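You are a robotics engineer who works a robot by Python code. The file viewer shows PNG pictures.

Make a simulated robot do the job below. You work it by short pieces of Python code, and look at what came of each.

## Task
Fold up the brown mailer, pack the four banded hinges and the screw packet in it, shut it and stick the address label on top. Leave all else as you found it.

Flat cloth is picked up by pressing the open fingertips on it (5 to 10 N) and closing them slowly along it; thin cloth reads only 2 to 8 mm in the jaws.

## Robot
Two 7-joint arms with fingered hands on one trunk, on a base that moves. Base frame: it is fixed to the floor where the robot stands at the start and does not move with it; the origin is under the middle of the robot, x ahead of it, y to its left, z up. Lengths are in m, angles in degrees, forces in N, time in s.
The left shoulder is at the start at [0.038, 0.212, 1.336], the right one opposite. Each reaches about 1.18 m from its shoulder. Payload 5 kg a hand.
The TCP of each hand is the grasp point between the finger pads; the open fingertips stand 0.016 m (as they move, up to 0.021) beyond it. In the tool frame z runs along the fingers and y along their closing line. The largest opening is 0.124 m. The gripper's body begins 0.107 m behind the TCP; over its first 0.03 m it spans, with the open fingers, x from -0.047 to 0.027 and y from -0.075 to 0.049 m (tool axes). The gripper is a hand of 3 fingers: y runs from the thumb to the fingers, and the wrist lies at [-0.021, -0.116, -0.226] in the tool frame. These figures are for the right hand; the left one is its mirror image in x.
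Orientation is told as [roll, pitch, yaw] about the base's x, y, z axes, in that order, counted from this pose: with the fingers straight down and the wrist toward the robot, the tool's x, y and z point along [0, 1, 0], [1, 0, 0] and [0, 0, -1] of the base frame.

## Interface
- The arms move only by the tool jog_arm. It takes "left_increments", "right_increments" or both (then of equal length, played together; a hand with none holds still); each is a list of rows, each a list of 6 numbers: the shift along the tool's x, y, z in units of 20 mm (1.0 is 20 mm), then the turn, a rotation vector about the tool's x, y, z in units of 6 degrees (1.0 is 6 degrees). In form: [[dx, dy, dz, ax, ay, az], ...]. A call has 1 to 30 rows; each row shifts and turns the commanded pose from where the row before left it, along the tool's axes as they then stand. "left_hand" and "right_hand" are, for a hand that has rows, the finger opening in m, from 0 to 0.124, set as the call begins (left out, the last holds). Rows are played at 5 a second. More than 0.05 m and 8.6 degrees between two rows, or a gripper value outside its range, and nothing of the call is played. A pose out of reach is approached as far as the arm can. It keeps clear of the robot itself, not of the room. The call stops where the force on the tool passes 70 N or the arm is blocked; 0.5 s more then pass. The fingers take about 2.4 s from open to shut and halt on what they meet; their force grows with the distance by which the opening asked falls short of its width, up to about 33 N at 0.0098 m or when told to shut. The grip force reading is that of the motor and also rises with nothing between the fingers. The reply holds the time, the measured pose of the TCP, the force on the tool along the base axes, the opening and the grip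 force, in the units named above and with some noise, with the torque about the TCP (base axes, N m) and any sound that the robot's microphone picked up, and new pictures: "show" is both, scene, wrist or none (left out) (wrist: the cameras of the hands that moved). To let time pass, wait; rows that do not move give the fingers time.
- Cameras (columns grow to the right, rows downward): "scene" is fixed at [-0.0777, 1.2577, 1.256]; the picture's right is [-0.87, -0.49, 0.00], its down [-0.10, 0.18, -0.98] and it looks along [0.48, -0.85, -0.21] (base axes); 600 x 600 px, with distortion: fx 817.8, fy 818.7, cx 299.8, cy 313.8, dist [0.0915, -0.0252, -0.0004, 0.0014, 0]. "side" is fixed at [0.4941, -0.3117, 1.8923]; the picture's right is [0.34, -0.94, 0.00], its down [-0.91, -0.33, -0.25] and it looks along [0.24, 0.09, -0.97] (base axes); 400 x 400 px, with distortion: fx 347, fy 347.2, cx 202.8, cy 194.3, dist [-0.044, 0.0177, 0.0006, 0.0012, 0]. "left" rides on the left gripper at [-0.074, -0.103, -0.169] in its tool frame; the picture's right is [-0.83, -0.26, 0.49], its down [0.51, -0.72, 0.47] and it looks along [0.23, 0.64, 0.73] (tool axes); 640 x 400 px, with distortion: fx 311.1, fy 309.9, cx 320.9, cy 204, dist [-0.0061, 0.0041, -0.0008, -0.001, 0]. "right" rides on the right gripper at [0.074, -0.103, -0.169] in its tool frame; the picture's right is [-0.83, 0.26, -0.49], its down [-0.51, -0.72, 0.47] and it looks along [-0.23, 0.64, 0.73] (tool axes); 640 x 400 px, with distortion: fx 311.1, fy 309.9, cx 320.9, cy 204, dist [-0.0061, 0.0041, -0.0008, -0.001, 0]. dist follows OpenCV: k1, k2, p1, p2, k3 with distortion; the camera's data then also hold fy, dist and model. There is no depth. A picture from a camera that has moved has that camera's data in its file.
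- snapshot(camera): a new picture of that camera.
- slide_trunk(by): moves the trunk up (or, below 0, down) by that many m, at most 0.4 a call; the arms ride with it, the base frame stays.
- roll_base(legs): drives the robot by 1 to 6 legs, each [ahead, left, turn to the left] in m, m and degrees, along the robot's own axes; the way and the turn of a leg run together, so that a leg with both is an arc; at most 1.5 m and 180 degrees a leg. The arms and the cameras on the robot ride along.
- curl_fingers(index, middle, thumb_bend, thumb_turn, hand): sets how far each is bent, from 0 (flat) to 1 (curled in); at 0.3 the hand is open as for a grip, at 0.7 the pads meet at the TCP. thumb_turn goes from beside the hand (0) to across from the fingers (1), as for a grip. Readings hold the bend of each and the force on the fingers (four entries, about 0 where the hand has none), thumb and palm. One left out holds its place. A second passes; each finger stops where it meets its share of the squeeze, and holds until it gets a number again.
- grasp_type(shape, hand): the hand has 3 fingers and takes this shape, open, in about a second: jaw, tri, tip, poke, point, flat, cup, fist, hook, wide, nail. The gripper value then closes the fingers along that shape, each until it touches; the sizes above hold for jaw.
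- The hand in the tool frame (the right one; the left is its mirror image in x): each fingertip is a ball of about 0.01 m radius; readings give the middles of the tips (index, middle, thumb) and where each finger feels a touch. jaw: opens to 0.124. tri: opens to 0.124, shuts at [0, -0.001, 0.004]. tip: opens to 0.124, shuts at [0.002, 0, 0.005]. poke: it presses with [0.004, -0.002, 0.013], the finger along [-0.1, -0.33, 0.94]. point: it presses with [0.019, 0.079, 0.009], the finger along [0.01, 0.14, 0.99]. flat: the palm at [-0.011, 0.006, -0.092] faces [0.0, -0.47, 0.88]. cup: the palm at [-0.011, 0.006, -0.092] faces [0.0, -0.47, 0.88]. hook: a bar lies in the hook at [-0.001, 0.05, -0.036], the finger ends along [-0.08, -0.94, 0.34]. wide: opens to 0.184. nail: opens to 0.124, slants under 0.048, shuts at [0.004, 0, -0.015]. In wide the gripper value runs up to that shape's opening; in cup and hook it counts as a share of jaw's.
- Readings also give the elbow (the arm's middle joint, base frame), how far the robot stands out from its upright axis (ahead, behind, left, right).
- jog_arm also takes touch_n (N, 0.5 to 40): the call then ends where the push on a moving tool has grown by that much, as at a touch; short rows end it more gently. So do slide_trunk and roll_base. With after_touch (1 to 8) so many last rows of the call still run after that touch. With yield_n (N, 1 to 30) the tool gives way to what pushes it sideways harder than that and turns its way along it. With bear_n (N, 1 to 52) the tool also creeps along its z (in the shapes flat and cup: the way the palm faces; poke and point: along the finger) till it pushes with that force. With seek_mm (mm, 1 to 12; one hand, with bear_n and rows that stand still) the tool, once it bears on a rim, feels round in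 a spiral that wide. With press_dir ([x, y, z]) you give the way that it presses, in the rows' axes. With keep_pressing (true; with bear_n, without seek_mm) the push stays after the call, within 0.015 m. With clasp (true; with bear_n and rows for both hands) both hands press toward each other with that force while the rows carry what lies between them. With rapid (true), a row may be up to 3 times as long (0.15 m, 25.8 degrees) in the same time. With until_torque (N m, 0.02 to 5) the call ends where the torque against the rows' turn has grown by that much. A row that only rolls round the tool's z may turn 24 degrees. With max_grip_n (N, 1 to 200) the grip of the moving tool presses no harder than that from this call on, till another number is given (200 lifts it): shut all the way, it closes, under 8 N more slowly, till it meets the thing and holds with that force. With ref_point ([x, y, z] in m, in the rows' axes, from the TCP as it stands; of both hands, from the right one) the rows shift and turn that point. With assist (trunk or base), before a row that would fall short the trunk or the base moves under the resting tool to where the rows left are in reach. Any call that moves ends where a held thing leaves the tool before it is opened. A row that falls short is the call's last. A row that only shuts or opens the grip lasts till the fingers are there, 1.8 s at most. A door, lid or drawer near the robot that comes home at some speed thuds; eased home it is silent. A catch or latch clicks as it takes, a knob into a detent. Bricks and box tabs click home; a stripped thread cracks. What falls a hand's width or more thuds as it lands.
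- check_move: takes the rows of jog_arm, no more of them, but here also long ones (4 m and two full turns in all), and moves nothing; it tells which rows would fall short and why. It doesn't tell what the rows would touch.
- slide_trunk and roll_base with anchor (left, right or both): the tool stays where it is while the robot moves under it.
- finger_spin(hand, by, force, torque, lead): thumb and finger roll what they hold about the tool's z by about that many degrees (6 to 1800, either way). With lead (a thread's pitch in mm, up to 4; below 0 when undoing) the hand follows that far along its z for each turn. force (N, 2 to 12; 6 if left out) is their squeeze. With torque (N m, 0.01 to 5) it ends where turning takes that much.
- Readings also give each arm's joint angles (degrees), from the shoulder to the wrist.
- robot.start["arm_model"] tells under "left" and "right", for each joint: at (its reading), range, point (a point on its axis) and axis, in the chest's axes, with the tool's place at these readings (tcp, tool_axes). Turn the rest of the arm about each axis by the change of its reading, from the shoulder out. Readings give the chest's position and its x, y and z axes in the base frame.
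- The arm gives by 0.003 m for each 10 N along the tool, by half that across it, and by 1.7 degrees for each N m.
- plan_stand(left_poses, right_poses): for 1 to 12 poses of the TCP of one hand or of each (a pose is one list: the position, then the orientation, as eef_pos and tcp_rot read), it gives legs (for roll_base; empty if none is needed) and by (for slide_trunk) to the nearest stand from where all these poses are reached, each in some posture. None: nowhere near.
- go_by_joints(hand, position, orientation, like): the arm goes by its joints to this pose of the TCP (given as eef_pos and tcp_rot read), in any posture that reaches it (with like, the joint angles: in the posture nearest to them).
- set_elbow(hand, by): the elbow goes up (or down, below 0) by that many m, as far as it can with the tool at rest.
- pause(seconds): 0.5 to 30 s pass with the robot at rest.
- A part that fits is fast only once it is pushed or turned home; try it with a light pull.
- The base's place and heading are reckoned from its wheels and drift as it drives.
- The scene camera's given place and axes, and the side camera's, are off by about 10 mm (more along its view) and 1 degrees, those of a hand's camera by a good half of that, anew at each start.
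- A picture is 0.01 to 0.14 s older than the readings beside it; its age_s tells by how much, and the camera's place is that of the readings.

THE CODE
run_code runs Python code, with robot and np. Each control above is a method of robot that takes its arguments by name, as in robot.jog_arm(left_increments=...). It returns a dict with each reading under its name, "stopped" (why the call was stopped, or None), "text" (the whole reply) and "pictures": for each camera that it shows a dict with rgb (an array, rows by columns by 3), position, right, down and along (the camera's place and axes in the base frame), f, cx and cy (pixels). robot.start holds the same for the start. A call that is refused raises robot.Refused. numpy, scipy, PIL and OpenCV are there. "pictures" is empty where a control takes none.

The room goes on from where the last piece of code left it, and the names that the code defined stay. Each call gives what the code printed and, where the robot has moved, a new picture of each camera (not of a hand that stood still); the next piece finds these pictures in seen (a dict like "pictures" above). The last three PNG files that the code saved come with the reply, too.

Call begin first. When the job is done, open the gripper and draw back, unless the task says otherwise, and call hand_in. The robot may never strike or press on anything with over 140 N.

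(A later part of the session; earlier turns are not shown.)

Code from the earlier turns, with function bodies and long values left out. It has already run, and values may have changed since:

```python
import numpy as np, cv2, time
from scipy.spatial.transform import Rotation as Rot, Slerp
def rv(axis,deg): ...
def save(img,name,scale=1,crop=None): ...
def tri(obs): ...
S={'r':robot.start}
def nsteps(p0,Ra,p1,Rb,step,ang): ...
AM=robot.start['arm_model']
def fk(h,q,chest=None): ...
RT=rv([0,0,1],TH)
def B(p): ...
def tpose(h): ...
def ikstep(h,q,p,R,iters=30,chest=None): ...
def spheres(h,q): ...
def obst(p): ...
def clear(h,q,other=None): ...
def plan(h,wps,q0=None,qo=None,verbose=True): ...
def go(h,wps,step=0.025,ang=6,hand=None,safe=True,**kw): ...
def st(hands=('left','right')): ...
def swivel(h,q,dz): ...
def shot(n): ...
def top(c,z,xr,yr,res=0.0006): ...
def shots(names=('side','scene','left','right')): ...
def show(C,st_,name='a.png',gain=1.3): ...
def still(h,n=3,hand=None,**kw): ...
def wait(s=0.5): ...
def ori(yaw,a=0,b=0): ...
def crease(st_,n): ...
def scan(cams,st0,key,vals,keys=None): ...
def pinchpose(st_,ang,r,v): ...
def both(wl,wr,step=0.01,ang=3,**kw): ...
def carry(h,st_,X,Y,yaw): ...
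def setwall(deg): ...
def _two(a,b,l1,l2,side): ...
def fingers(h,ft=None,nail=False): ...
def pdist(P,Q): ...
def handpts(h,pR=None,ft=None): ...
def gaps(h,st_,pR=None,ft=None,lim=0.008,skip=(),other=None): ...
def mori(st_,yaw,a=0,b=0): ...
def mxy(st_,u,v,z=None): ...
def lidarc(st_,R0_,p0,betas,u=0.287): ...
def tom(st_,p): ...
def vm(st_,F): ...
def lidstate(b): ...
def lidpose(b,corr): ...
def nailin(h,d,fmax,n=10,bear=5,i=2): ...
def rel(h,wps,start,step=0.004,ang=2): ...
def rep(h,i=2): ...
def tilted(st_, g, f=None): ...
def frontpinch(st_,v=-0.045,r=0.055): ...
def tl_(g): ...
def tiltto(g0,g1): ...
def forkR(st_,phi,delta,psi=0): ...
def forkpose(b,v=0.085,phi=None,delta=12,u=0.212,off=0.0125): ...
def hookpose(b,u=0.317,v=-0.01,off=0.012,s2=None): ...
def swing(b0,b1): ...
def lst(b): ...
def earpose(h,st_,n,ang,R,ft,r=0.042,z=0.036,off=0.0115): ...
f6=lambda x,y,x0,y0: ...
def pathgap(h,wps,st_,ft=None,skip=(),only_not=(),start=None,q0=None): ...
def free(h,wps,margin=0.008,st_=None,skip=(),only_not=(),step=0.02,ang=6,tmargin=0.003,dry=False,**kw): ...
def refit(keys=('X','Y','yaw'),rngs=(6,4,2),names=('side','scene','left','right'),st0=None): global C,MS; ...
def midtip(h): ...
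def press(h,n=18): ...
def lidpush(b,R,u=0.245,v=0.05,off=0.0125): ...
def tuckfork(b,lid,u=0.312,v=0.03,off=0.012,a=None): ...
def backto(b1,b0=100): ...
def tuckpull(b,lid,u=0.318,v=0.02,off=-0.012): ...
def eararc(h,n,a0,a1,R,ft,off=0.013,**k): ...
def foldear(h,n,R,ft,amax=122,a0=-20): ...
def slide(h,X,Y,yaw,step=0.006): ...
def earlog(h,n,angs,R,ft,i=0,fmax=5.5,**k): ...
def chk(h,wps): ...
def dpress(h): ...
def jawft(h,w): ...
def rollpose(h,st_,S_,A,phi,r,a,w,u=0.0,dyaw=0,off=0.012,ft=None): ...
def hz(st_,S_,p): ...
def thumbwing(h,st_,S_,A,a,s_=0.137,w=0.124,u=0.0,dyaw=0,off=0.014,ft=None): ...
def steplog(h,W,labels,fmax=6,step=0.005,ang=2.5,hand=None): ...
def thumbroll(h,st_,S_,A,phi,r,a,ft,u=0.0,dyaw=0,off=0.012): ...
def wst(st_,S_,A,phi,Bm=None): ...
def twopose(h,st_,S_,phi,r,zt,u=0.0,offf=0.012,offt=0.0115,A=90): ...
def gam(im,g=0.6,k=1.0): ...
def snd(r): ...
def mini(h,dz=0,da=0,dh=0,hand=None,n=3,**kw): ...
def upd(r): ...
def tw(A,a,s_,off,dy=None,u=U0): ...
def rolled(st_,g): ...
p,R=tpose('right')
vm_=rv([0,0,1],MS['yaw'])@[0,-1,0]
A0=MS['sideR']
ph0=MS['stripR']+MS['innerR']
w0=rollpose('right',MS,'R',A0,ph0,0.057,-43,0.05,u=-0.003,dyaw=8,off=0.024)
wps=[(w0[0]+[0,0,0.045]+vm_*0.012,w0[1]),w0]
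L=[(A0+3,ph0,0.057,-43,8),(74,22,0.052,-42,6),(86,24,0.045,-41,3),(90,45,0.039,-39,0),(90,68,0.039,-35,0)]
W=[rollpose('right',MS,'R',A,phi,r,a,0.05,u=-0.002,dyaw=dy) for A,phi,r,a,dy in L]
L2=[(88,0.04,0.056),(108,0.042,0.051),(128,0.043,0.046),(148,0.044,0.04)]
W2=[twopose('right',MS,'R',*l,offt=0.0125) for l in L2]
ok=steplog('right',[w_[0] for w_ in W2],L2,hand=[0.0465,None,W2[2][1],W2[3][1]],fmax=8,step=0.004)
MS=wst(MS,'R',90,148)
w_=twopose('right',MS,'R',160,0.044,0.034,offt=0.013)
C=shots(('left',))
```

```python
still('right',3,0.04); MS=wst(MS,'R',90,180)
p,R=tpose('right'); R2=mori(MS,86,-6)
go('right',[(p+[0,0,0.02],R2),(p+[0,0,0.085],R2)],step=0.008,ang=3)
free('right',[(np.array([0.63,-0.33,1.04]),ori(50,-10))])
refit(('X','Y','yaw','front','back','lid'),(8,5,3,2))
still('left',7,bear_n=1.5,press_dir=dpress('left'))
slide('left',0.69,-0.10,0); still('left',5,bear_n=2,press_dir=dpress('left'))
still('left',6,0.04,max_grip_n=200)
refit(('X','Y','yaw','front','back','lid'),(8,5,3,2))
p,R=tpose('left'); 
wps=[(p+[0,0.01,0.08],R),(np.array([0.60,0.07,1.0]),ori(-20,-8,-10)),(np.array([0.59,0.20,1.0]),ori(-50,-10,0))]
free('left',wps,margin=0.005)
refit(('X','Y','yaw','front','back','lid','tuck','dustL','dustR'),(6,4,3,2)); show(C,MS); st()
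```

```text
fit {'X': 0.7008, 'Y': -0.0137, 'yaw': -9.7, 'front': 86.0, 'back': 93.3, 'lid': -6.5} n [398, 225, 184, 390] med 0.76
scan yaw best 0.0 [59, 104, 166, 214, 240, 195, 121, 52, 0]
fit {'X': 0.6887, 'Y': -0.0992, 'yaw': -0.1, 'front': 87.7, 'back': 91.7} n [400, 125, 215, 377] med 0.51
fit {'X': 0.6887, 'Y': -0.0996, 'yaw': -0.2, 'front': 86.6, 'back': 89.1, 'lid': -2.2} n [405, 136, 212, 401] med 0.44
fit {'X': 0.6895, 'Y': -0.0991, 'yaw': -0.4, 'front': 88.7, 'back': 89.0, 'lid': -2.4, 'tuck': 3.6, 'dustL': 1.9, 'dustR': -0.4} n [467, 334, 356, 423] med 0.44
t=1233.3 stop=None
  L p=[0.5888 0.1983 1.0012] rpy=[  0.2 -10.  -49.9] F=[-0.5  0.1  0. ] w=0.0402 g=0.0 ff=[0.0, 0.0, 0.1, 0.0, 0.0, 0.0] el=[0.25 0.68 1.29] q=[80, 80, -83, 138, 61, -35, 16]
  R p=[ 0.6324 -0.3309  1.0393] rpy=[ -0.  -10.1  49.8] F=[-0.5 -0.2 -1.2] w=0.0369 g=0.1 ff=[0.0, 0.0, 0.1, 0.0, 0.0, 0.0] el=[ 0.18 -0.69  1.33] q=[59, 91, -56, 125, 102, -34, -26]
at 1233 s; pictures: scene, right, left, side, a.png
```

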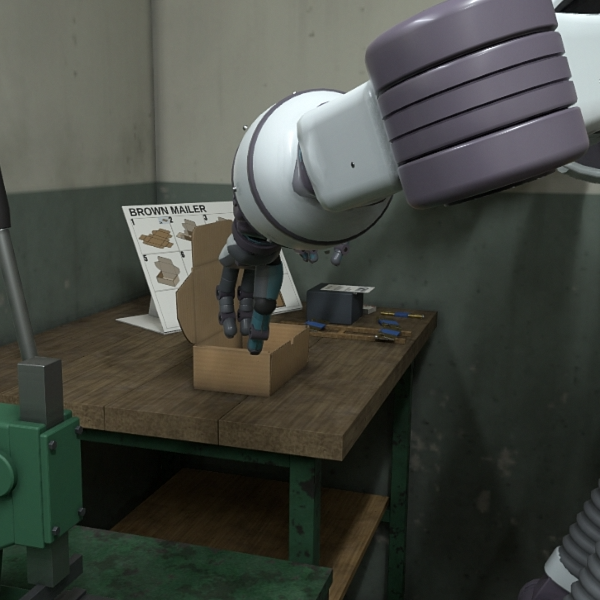

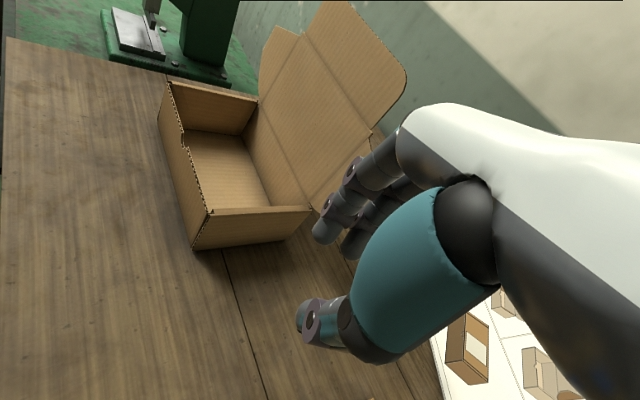

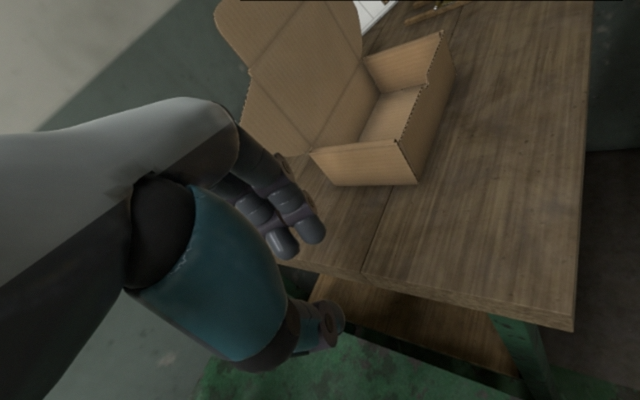

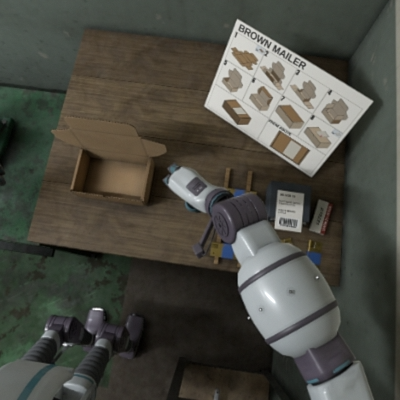

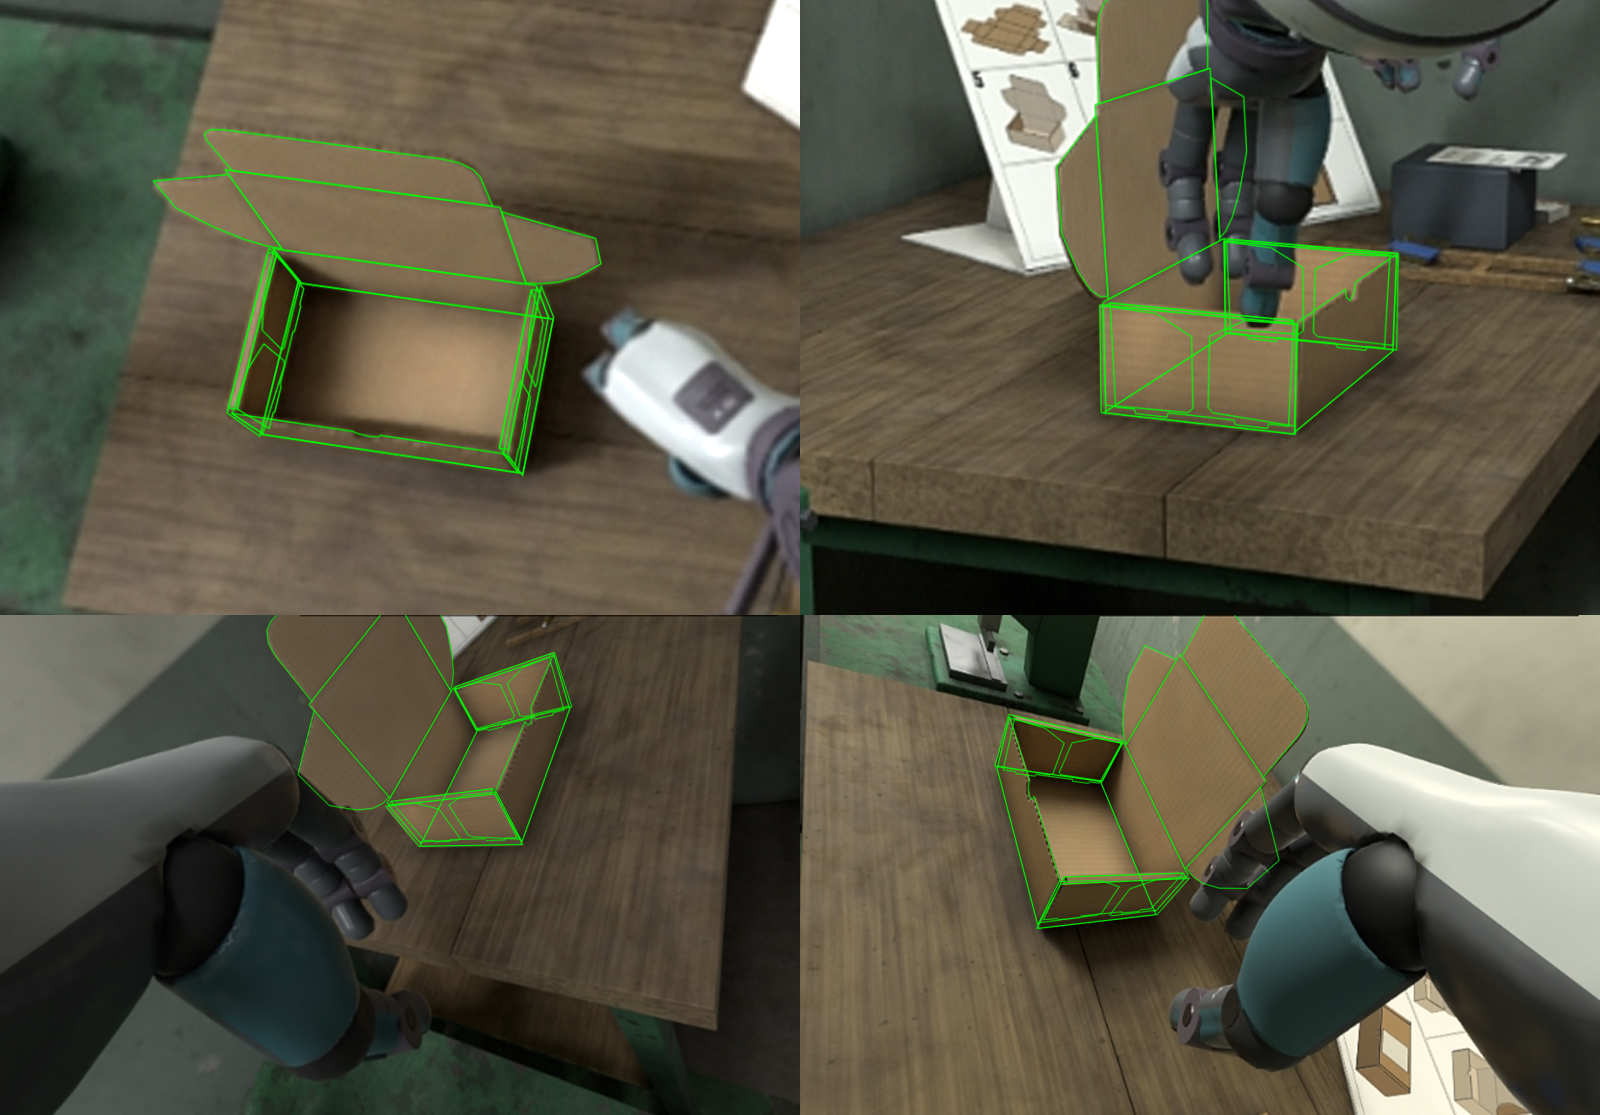

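```python
src='''
def postures(h,p,R,n=60,seed=0,top=4,verbose=True):
    rng=np.random.default_rng(seed); rg=np.array(AM[h]['range']); out=[]; q0=np.array(S['r'][h+'_joint angles'])
    for k in range(n):
        q=q0+rng.normal(size=7)*(25 if k<n/2 else 60); q=np.clip(q,rg[:,0],rg[:,1])
        q,e=ikstep(h,q,B(p),RT@R,iters=60)
        if e>5e-4: continue
        sp=[s for s in spheres(h,q) if s[0] in ('upper','elbow','fore','wrist')]; best=(9,)
        for nm,c,r in sp:
            for kk,d in obst(c).items(): best=min(best,(d-r,nm,kk))
        out.append((best,np.minimum(q-rg[:,0],rg[:,1]-q).min(),q,RT.T@fk(h,q)[2][3]))
    out.sort(key=lambda o:-min(o[0][0],0.07)-min(o[1],25)*0.001+np.abs(o[2]-q0).sum()*2e-5)
    if verbose:
        for o in out[:top]: print('  clr %.3f %s marg %.0f q=%s el=%s'%(o[0][0],o[0][1:],o[1],np.round(o[2]).astype(int).tolist(),np.round(o[3],2)))
    return out
'''
exec(src); open('/workdir/lib9.py','a').write(src)
for nm,p,yaws in [('h1',(0.53,-0.475,0.88),(0,)),('h2',(0.70,-0.475,0.88),(0,)),('h3',(0.55,-0.61,0.86),(20,)),('h4',(0.54,-0.73,0.86),(0,-90)),('pk',(0.67,-0.75,0.865),(0,-90))]:
    for y in yaws:
        print(nm,y); postures('right',np.array(p),ori(y),top=3)
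```

```text
h1 0
  clr 0.090 ('upper', 'rack') marg 14 q=[-24, 130, -28, 130, 148, 36, -26] el=[ 0.36 -0.58  1.54]
  clr 0.088 ('upper', 'rack') marg 14 q=[-23, 129, -28, 130, 149, 35, -29] el=[ 0.35 -0.59  1.53]
  clr 0.070 ('upper', 'rack') marg 1 q=[-12, 118, -30, 130, 163, 30, -50] el=[ 0.28 -0.63  1.5 ]
h2 0
  clr 0.069 ('upper', 'rack') marg 26 q=[-40, 106, 20, 112, 37, -28, 72] el=[ 0.28 -0.66  1.38]
  clr 0.068 ('upper', 'rack') marg 24 q=[-42, 104, 22, 112, 38, -29, 70] el=[ 0.28 -0.66  1.37]
  clr 0.068 ('upper', 'rack') marg 24 q=[-42, 104, 23, 112, 38, -29, 69] el=[ 0.27 -0.67  1.37]
h3 20
  clr 0.074 ('fore', 'wall') marg 26 q=[-20, 121, -34, 107, 79, 23, 19] el=[ 0.31 -0.62  1.5 ]
  clr 0.067 ('fore', 'wall') marg 31 q=[-12, 116, -35, 107, 68, 16, 25] el=[ 0.26 -0.64  1.49]
  clr 0.066 ('fore', 'wall') marg 31 q=[-11, 116, -35, 107, 67, 16, 26] el=[ 0.26 -0.65  1.49]
h4 0
  clr 0.004 ('wrist', 'wall') marg 36 q=[-2, 111, -44, 97, 68, 12, 37] el=[ 0.22 -0.66  1.47]
  clr 0.004 ('wrist', 'wall') marg 38 q=[4, 109, -47, 97, 59, 10, 44] el=[ 0.2  -0.67  1.46]
  clr 0.004 ('wrist', 'wall') marg 30 q=[-15, 117, -40, 97, 83, 20, 30] el=[ 0.27 -0.64  1.49]
h4 -90
  clr 0.042 ('elbow', 'rack') marg 37 q=[29, 94, -48, 107, 45, -71, 125] el=[ 0.17 -0.68  1.35]
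  clr 0.042 ('elbow', 'rack') marg 37 q=[29, 94, -48, 107, 45, -71, 125] el=[ 0.17 -0.68  1.35]
  clr 0.035 ('elbow', 'rack') marg 37 q=[47, 93, -65, 107, 45, -72, 124] el=[ 0.16 -0.68  1.34]
pk 0
  clr -0.016 ('wrist', 'wall') marg 58 q=[47, 89, -61, 82, 106, -24, -17] el=[ 0.18 -0.68  1.31]
  clr -0.016 ('wrist', 'wall') marg 58 q=[57, 89, -71, 82, 106, -24, -17] el=[ 0.18 -0.68  1.31]
  clr -0.016 ('wrist', 'wall') marg 58 q=[48, 89, -61, 82, 106, -24, -17] el=[ 0.18 -0.68  1.31]
pk -90
  clr 0.063 ('upper', 'rack') marg 39 q=[83, 80, -92, 89, 48, -76, 114] el=[ 0.25 -0.67  1.28]
  clr 0.063 ('upper', 'rack') marg 39 q=[80, 80, -88, 89, 48, -76, 113] el=[ 0.25 -0.67  1.28]
  clr 0.063 ('upper', 'rack') marg 38 q=[76, 80, -84, 89, 47, -77, 113] el=[ 0.25 -0.67  1.28]
at 1233 s; pictures: none, as the robot has not moved
```

```python
V={}
def lookat(name,wps):
    free('right',wps,dry=True); pl=plan('right',wps,verbose=False); assert pl['room']>0.03
    free('right',wps); wait(0.5); V[name]=shot('right')
lookat('a',[(np.array([0.66,-0.45,1.03]),ori(25,0)),(np.array([0.66,-0.60,1.02]),ori(0,10))])
save(V['a']['rgb'],'a.png',scale=2.4); st(('right',))
```

```text
gaps card (0.1013, 'mid1', 'dustR', 0) hand (0.4414, 'idx1', 'idx1', 0) room (0.0599, 'midtip', 'disp', 1)
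plan right: err 0.0000 room 0.029 ('elbow', 'rack') other 0.483 ('upper', 'upper') jmarg 20(j4) q=[59, 94, -54, 106, 82, -52, 16] elbow=[ 0.16 -0.68  1.35]
Traceback (most recent call last):
  File "code140", line 5, in <module>
    lookat('a',[(np.array([0.66,-0.45,1.03]),ori(25,0)),(np.array([0.66,-0.60,1.02]),ori(0,10))])
    ~~~~~~^^^^^^^^^^^^^^^^^^^^^^^^^^^^^^^^^^^^^^^^^^^^^^^^^^^^^^^^^^^^^^^^^^^^^^^^^^^^^^^^^^^^^^^
  File "code140", line 3, in lookat
    free('right',wps,dry=True); pl=plan('right',wps,verbose=False); assert pl['room']>0.03
                                                                           ^^^^^^^^^^^^^^^
AssertionError
at 1233 s; pictures: none, as the robot has not moved
```

```python
q=swivel('right',S['r']['right_joint angles'],0.12); print(np.round(q),clear('right',q),RT.T@fk('right',q)[2][3])
upd(robot.set_elbow(hand='right',by=0.12)); st(('right',))
wps=[(np.array([0.66,-0.45,1.03]),ori(25,0)),(np.array([0.66,-0.60,1.02]),ori(0,10))]
plan('right',wps)
```

```text
[  1. 107.  -7. 125. 123. -18. -41.] ((np.float64(0.056799442723953694), 'upper', 'rack'), (9, '', '')) [ 0.2154 -0.6644  1.4521]
t=1236.7 stop=None
  R p=[ 0.6328 -0.3297  1.0404] rpy=[ -0.1 -10.   49.9] F=[-0.1 -0.5 -0.6] w=0.0373 g=0.0 ff=[0.1, 0.0, 0.1, 0.1, 0.0, 0.0] el=[ 0.21 -0.66  1.44] q=[0, 106, -6, 125, 120, -19, -38]
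plan right: err 0.0001 room 0.058 ('upper', 'rack') other 0.465 ('upper', 'upper') jmarg 17(j2) q=[-7, 130, -23, 106, 134, -12, -7] elbow=[ 0.29 -0.58  1.59]
at 1237 s; pictures: scene, side
```

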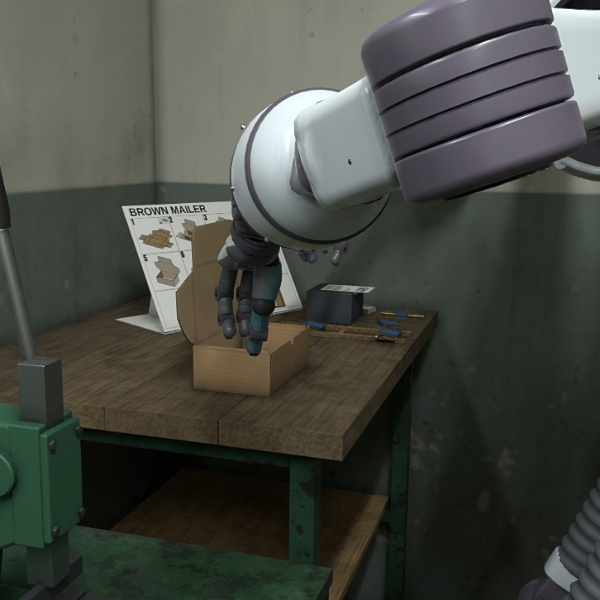

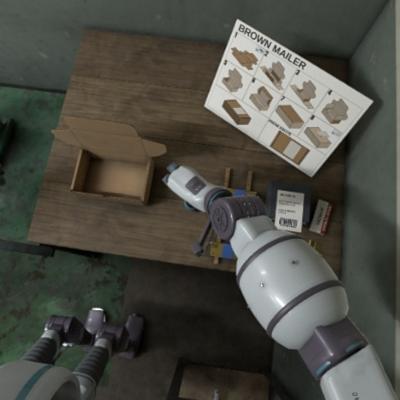

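```python
lookat('a',[(np.array([0.66,-0.45,1.03]),ori(25,0)),(np.array([0.66,-0.60,1.02]),ori(0,10))]); st(('right',))
lookat('b',[(np.array([0.56,-0.66,1.0]),ori(-55,12))]); st(('right',))
save(gam(V['a']['rgb'],0.8),'a.png',scale=2.4); save(gam(V['b']['rgb'],0.8),'b.png',scale=2.4)
```

```text
gaps card (0.1007, 'mid1', 'dustR', 0) hand (0.4427, 'idx1', 'idx1', 0) room (0.0599, 'midtip', 'disp', 1)
plan right: err 0.0001 room 0.058 ('upper', 'rack') other 0.465 ('upper', 'upper') jmarg 17(j2) q=[-7, 130, -23, 106, 134, -12, -7] elbow=[ 0.29 -0.58  1.59]
t=1241.5 stop=None
  R p=[ 0.6589 -0.5997  1.0209] rpy=[ 0.3 10.1  0.1] F=[-0.2  0.   0.1] w=0.0373 g=0.0 ff=[0.1, 0.0, 0.1, 0.0, 0.0, 0.0] el=[ 0.29 -0.58  1.59] q=[-7, 130, -23, 106, 133, -12, -7]
gaps card (0.3319, 'idx1', 'dustR', 0) hand (0.6745, 'cam', 'idx1', 0) room (0.0414, 'idxtip', 'disp', 0)
plan right: err 0.0368 room 0.053 ('palm', 'wall') other 0.448 ('upper', 'upper') jmarg 1(j2) q=[-19, 146, -41, 111, 151, 3, 33] elbow=[ 0.39 -0.49  1.63]
plan right: err 0.0368 room 0.053 ('palm', 'wall') other 0.448 ('upper', 'upper') jmarg 1(j2) q=[-19, 146, -41, 111, 151, 3, 33] elbow=[ 0.39 -0.49  1.63]
Traceback (most recent call last):
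  File "code142", line 2, in <module>
    lookat('b',[(np.array([0.56,-0.66,1.0]),ori(-55,12))]); st(('right',))
    ~~~~~~^^^^^^^^^^^^^^^^^^^^^^^^^^^^^^^^^^^^^^^^^^^^^^^^
  File "code140", line 4, in lookat
    free('right',wps); wait(0.5); V[name]=shot('right')
    ~~~~^^^^^^^^^^^^^
RuntimeError: unsafe plan
at 1241 s; pictures: scene, right, side
```

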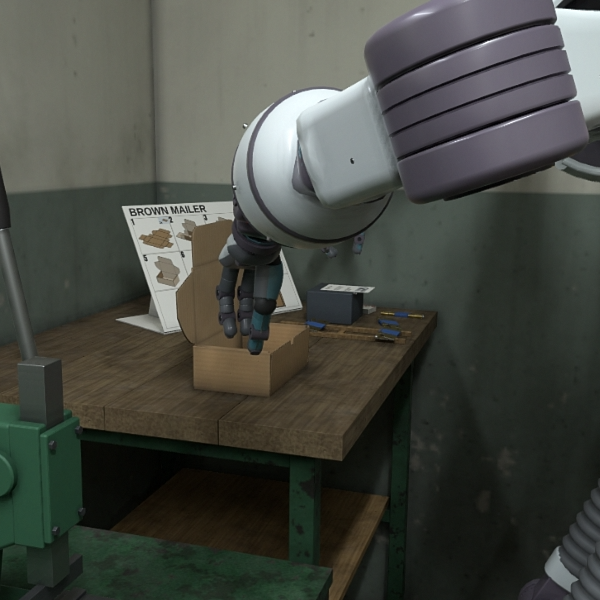

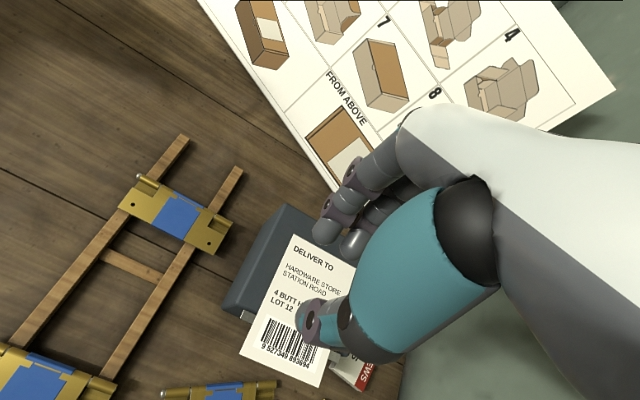

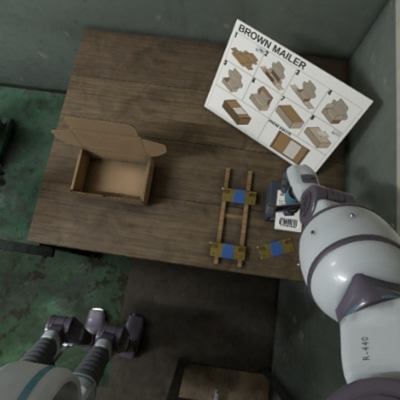

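```python
def elz(h): return S['r'][h+'_elbow'][2]
def elbow_to(h,z,minclr=0.035):
    dz=z-elz(h)
    if abs(dz)<0.02: return
    q=np.array(S['r'][h+'_joint angles'],float); worst=9
    for k in range(1,5):
        qq=swivel(h,q,dz*k/4); worst=min(worst,min(d-r for nm,c,r in spheres(h,qq) if nm in('upper','elbow','fore') for d in obst(c).values()))
    assert worst>minclr,('elbow path',worst)
    upd(robot.set_elbow(hand=h,by=float(dz)))
elbow_to('right',1.45); st(('right',))
lookat('b',[(np.array([0.57,-0.65,1.01]),ori(-50,12))]); st(('right',))
save(gam(V['a']['rgb'],0.8),'a.png',scale=2.4); save(gam(V['b']['rgb'],0.8),'b.png',scale=2.4)
```

```text
t=1243.4 stop=None
  R p=[ 0.6576 -0.5991  1.0202] rpy=[ 0.3 10.2  0.1] F=[-0.2 -0.5 -0.7] w=0.0373 g=0.2 ff=[0.0, 0.0, 0.1, 0.1, 0.1, 0.1] el=[ 0.19 -0.67  1.46] q=[12, 107, -19, 106, 93, -36, 17]
gaps card (0.331, 'idx1', 'dustR', 0) hand (0.6742, 'cam', 'idx1', 0) room (0.0493, 'idxtip', 'disp', 0)
plan right: err 0.0000 room 0.044 ('upper', 'rack') other 0.475 ('upper', 'upper') jmarg 29(j4) q=[17, 118, -36, 115, 72, -41, 84] elbow=[ 0.17 -0.64  1.54]
t=1246.0 stop=None
  R p=[ 0.5716 -0.6509  1.0117] rpy=[  0.2  11.8 -50.1] F=[ 0.1 -0.2 -0.4] w=0.0373 g=0.0 ff=[0.0, 0.0, 0.0, 0.1, 0.1, 0.1] el=[ 0.17 -0.64  1.53] q=[18, 117, -36, 115, 71, -42, 84]
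at 1246 s; pictures: scene, right, side, a.png, b.png
```

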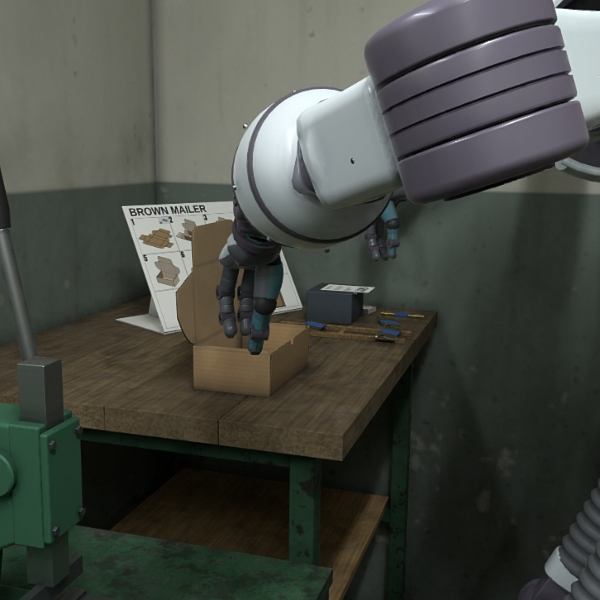

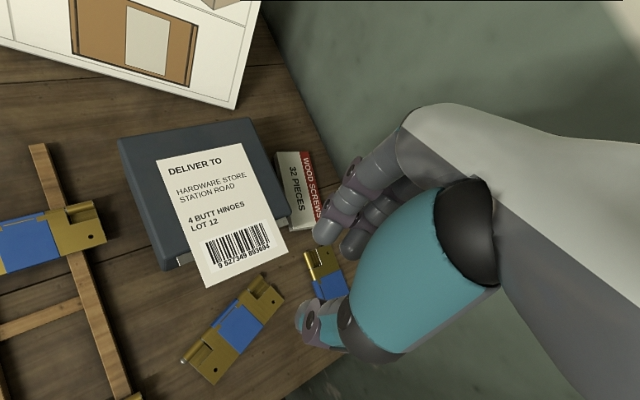

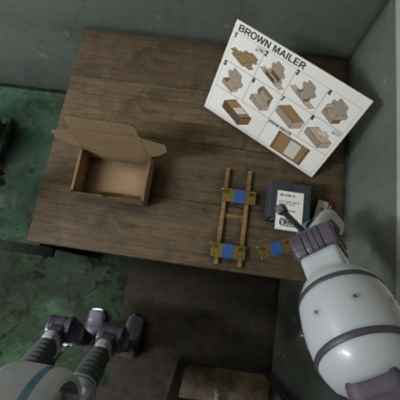

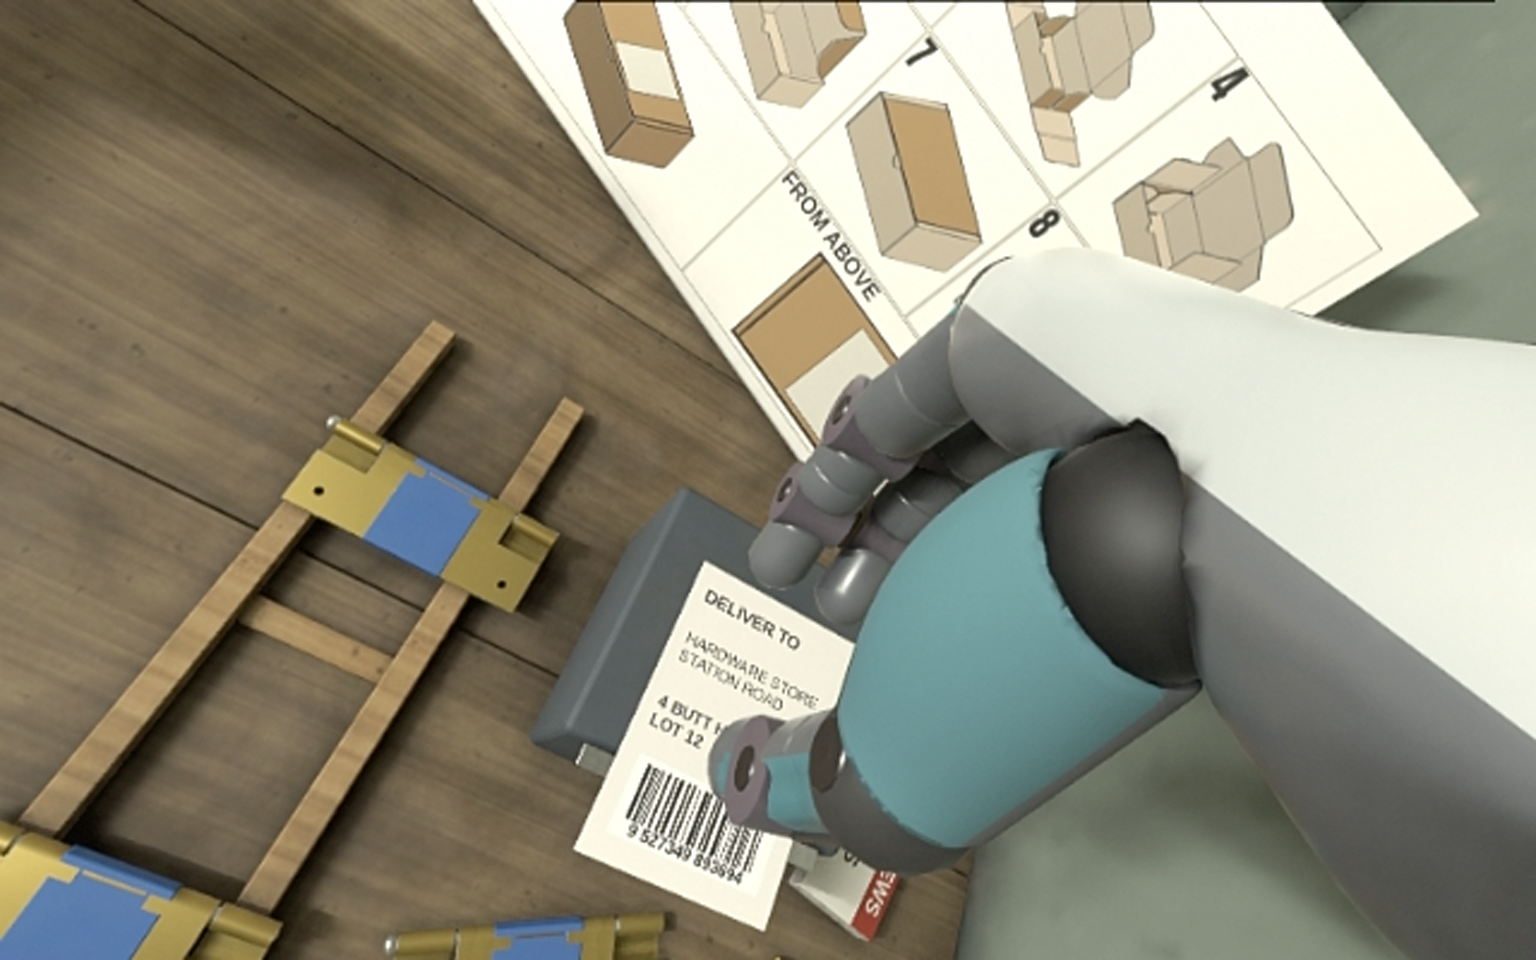

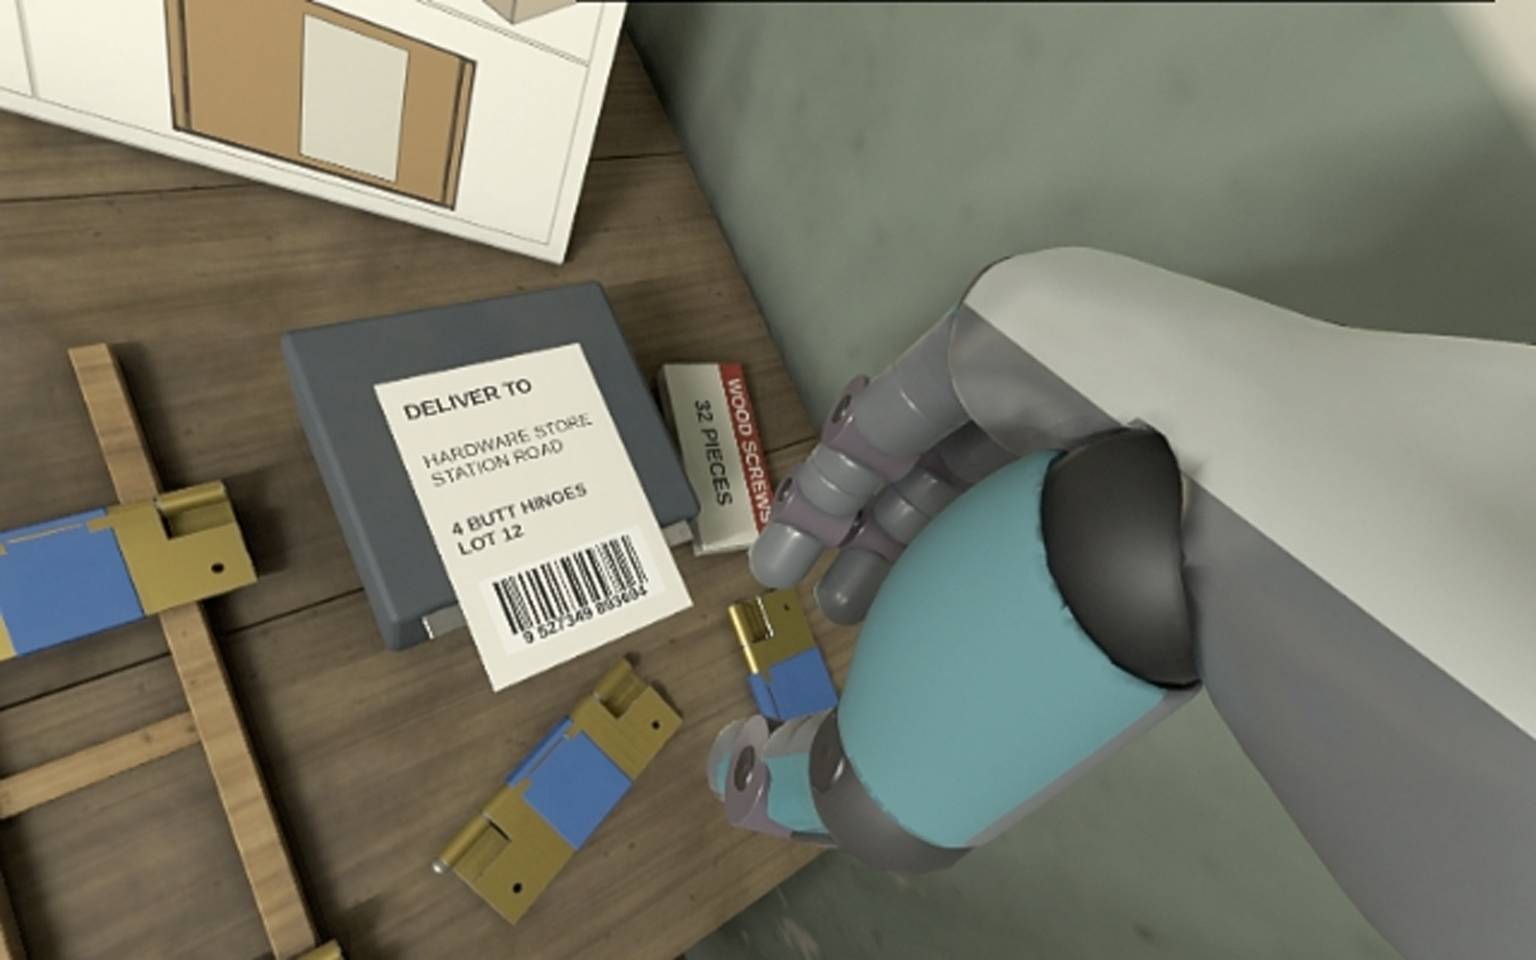

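```python
def px(x,y,s=2.4): return ((x+0.5)/s-0.5,(y+0.5)/s-0.5)
for nm,a,b in [('h2 hole',(502,584),(217,568)),('h2 corner',(514,612),(257,581)),('h2 knuckle',(553,540),(221,492)),('rail',(566,398),(69,350)),('rail2',(585,407),(106,345)),('labTL',(705,562),(375,385)),('labBL',(574,851),(496,690)),('labBR',(765,930),(692,604)),('h3 pin',(391,945),(439,867)),('pk corner',(793,880),(696,548)),('disp',(685,490),(285,335))]:
    print(nm,*tri([(V['a'],px(*a)),(V['b'],px(*b))]))
def gridtop(c,z,xr,yr,res=0.0004,g=0.8):
    im=gam(top(c,z,xr,yr,res),g).copy()
    for X in np.arange(np.ceil(xr[0]/0.05)*0.05,xr[1],0.05):
        y=int((xr[1]-X)/res); cv2.line(im,(0,y),(im.shape[1],y),(0,255,0),1); cv2.putText(im,'%.2f'%X,(2,y-3),0,0.5,(0,255,0),1)
    for Y in np.arange(np.ceil(yr[0]/0.05)*0.05,yr[1],0.05):
        x=int((yr[1]-Y)/res); cv2.line(im,(x,0),(x,im.shape[0]),(0,255,0),1); cv2.putText(im,'%.2f'%Y,(x+2,14),0,0.5,(0,255,0),1)
    return im
save(gridtop(V['b'],0.859,(0.45,0.80),(-0.84,-0.40),0.00033),'a.png'); save(gridtop(V['a'],0.876,(0.45,0.80),(-0.84,-0.40),0.00033),'b.png')
```

```text
h2 hole [ 0.6833 -0.5253  0.8587] [array([-0.3,  0.4]), array([-0.1, -0.5])]
h2 corner [ 0.6736 -0.5358  0.8616] [array([-0.5,  0.7]), array([-0.2, -0.9])]
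h2 knuckle [ 0.7113 -0.5346  0.8611] [array([-0.4,  0.5]), array([-0.1, -0.7])]
rail [ 0.782  -0.505   0.8575] [array([-0.2,  0.2]), array([-0.1, -0.4])]
rail2 [ 0.7882 -0.5147  0.847 ] [array([-0.5,  0.6]), array([-0.2, -1. ])]
labTL [ 0.7163 -0.5925  0.9144] [array([-0.1,  0.1]), array([-0. , -0.1])]
labBL [ 0.5975 -0.5921  0.9172] [array([-0.2,  0.4]), array([-0.1, -0.4])]
labBR [ 0.5979 -0.6695  0.918 ] [array([-0.4,  0.9]), array([-0.2, -0.8])]
h3 pin [ 0.5468 -0.5583  0.8541] [array([-0.5,  0.8]), array([-0.2, -0.7])]
pk corner [ 0.6253 -0.7166  0.837 ] [array([ 0.1, -0.2]), array([0. , 0.2])]
disp [ 0.7417 -0.5713  0.9142] [array([ 0.1, -0.1]), array([0. , 0.1])]
at 1246 s; pictures: a.png, b.png
```

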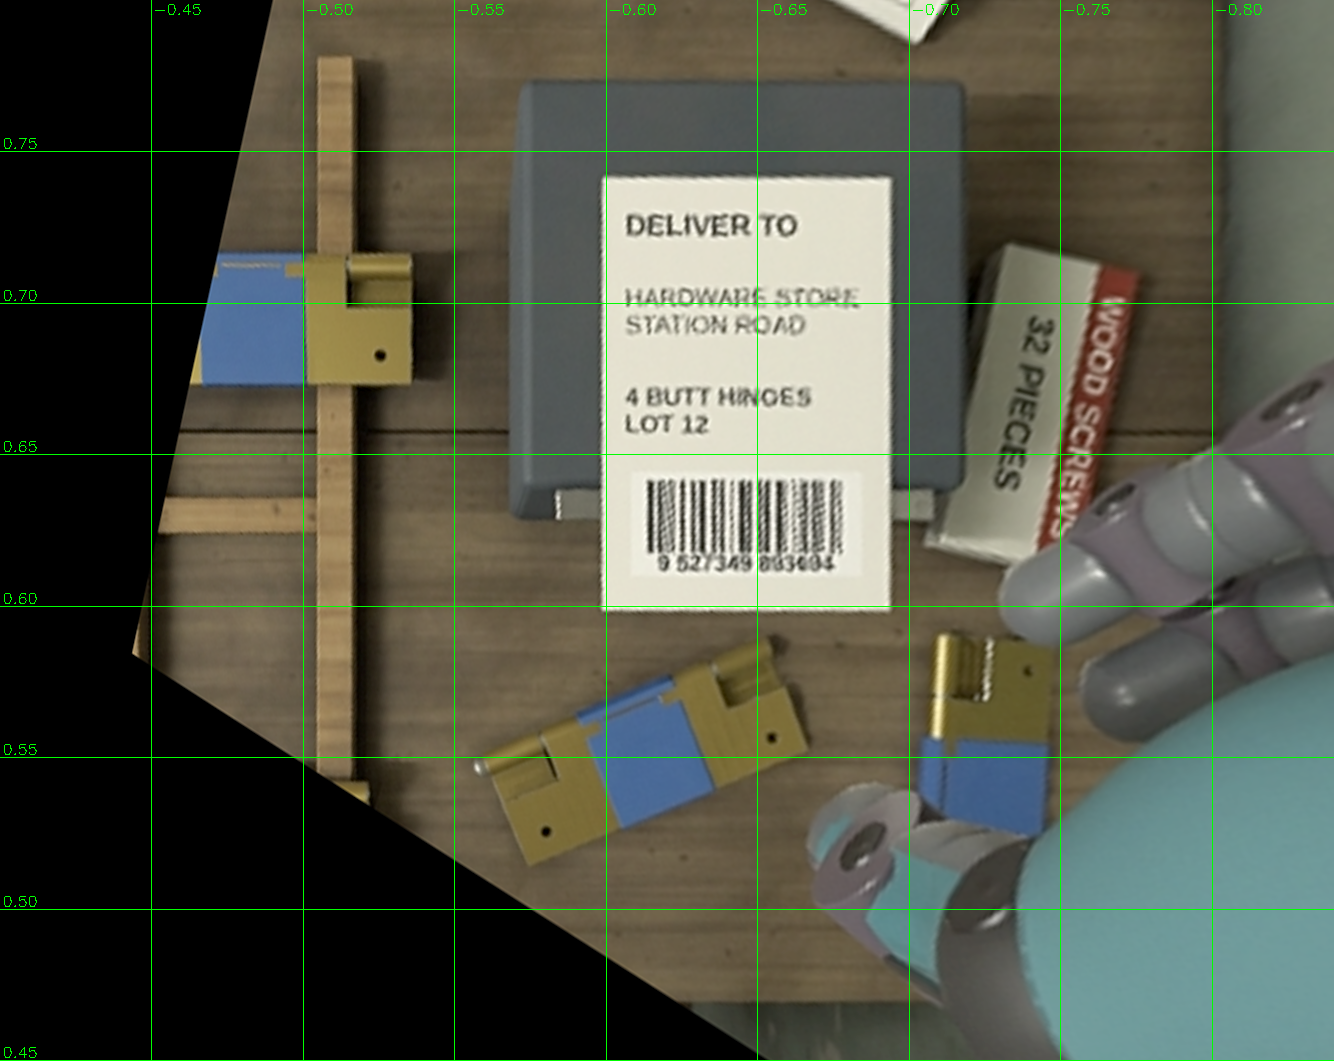

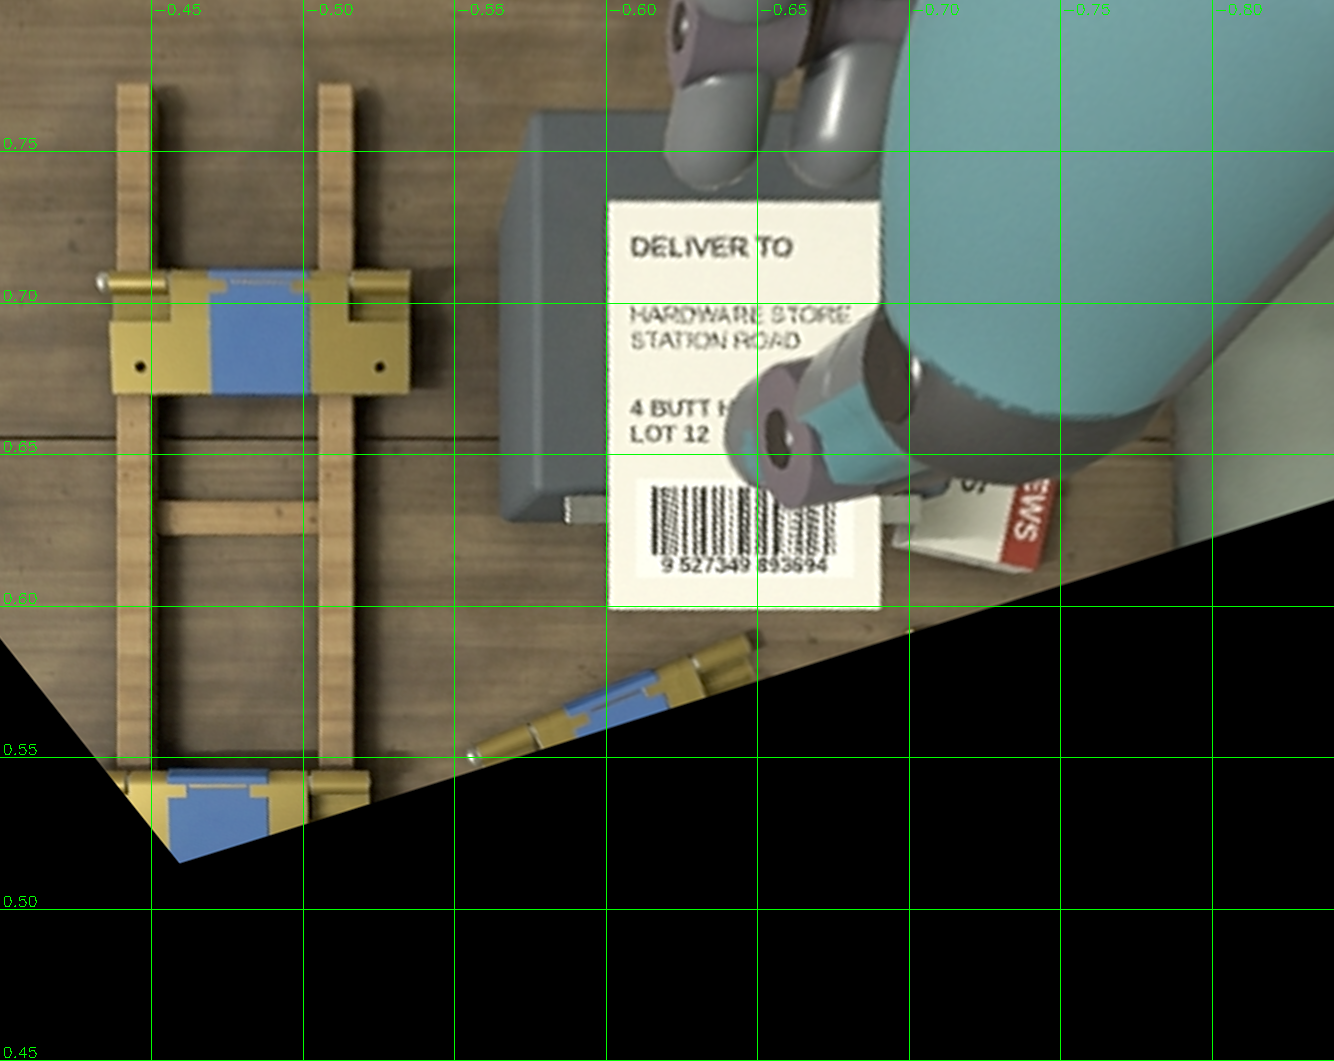

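```python
for w in ([(np.array([0.50,-0.72,0.99]),ori(-85,8))],[(np.array([0.55,-0.55,0.97]),ori(-10,8))]):
    free('right',w,dry=True)
```

```text
gaps card (0.3696, 'cam', 'dustR', 0) hand (0.705, 'cam', 'idx1', 0) room (0.0211, 'mid0', 'wall', 0)
plan right: err 0.0002 room 0.029 ('elbow', 'rack') other 0.476 ('upper', 'upper') jmarg 28(j4) q=[21, 118, -45, 115, 67, -52, 117] elbow=[ 0.15 -0.64  1.54]
gaps card (0.3153, 'palm', 'dustR', 0) hand (0.6137, 'cam', 'idx1', 0) room (0.0235, 'midtip', 'disp', 0)
plan right: err 0.0000 room 0.037 ('elbow', 'rack') other 0.476 ('upper', 'upper') jmarg 19(j4) q=[18, 116, -41, 125, 54, -24, 67] elbow=[ 0.17 -0.64  1.52]
at 1246 s; pictures: none, as the robot has not moved
```

```python
src='''
def armclr(h,q): return min(d-r for nm,c,r in spheres(h,q) if nm in('upper','elbow','fore') for d in obst(c).values())
def simarm(h,q,wps):
    q=np.array(q,float); t,T,_,_=fk(h,q); rg=np.array(AM[h]['range']); c=armclr(h,q); emax=0; mg=99
    for p,R in wps:
        p=B(p); R=RT@R; n=nsteps(t,T,p,R,0.04,10); w=Rot.from_matrix(T.T@R).as_rotvec()
        for i in range(1,n+1):
            q,e=ikstep(h,q,t+(p-t)*i/n,T@Rot.from_rotvec(w*i/n).as_matrix()); emax=max(emax,e); c=min(c,armclr(h,q))
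            m=np.minimum(q-rg[:,0],rg[:,1]-q); m[3]+=10; mg=min(mg,m.min())
        t,T=p,R
    return c,emax,mg,q
def prep(h,wps,need=0.04):
    q0=np.array(S['r'][h+'_joint angles'],float); c,e,mg,_=simarm(h,q0,wps)
    if c>=0.05 and e<0.002 and mg>8: return
    best=(min(c,0.055)+min(mg,12)*0.001-(e>0.002),0,c,mg,e)
    for sg in (1,-1):
        q=q0.copy(); z0=fk(h,q)[2][3][2]
        for k in range(6):
            q=swivel(h,q,sg*0.03); dz=fk(h,q)[2][3][2]-z0
            if armclr(h,q)<0.03 or abs(dz)<0.025*(k+1): break
            c,e,mg,_=simarm(h,q,wps); best=max(best,(min(c,0.055)+min(mg,12)*0.001-(e>0.002)-abs(dz)*0.02,dz,c,mg,e))
    print('prep dz %.2f clr %.3f marg %.0f err %.4f'%best[1:]); assert best[2]>need and best[4]<0.002
    if abs(best[1])>0.01: upd(robot.set_elbow(hand=h,by=float(best[1])))
def trip(h,wps,need=0.035,**kw):
    for w in wps:
        prep(h,[w],need); free(h,[w],**kw)
'''
exec(src); open('/workdir/lib9.py','a').write(src)
trip('right',[(np.array([0.51,-0.715,0.99]),ori(-85,8))]); wait(); V['c']=shot('right'); st(('right',))
trip('right',[(np.array([0.53,-0.56,0.98]),ori(-10,8))]); wait(); V['d']=shot('right'); st(('right',))
save(gam(V['c']['rgb'],0.8),'a.png',scale=2.4); save(gam(V['d']['rgb'],0.8),'b.png',scale=2.4)
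```

```text
prep dz 0.06 clr 0.058 marg 20 err 0.0001
t=1249.1 stop=None
  R p=[ 0.5093 -0.7153  0.9892] rpy=[  0.    8.  -85.1] F=[-0.4 -0.1 -0. ] w=0.0373 g=0.1 ff=[0.1, 0.0, 0.0, 0.0, 0.0, 0.0] el=[ 0.21 -0.62  1.57] q=[8, 124, -40, 115, 69, -45, 122]
t=1252.7 stop=None
  R p=[ 0.53   -0.5584  0.98  ] rpy=[ -0.2   8.2 -10.1] F=[-0.1  0.1  0. ] w=0.0373 g=0.0 ff=[0.0, 0.0, 0.0, 0.1, 0.1, 0.0] el=[ 0.21 -0.61  1.59] q=[9, 126, -41, 126, 36, -15, 90]
at 1253 s; pictures: scene, right, side, a.png, b.png
```

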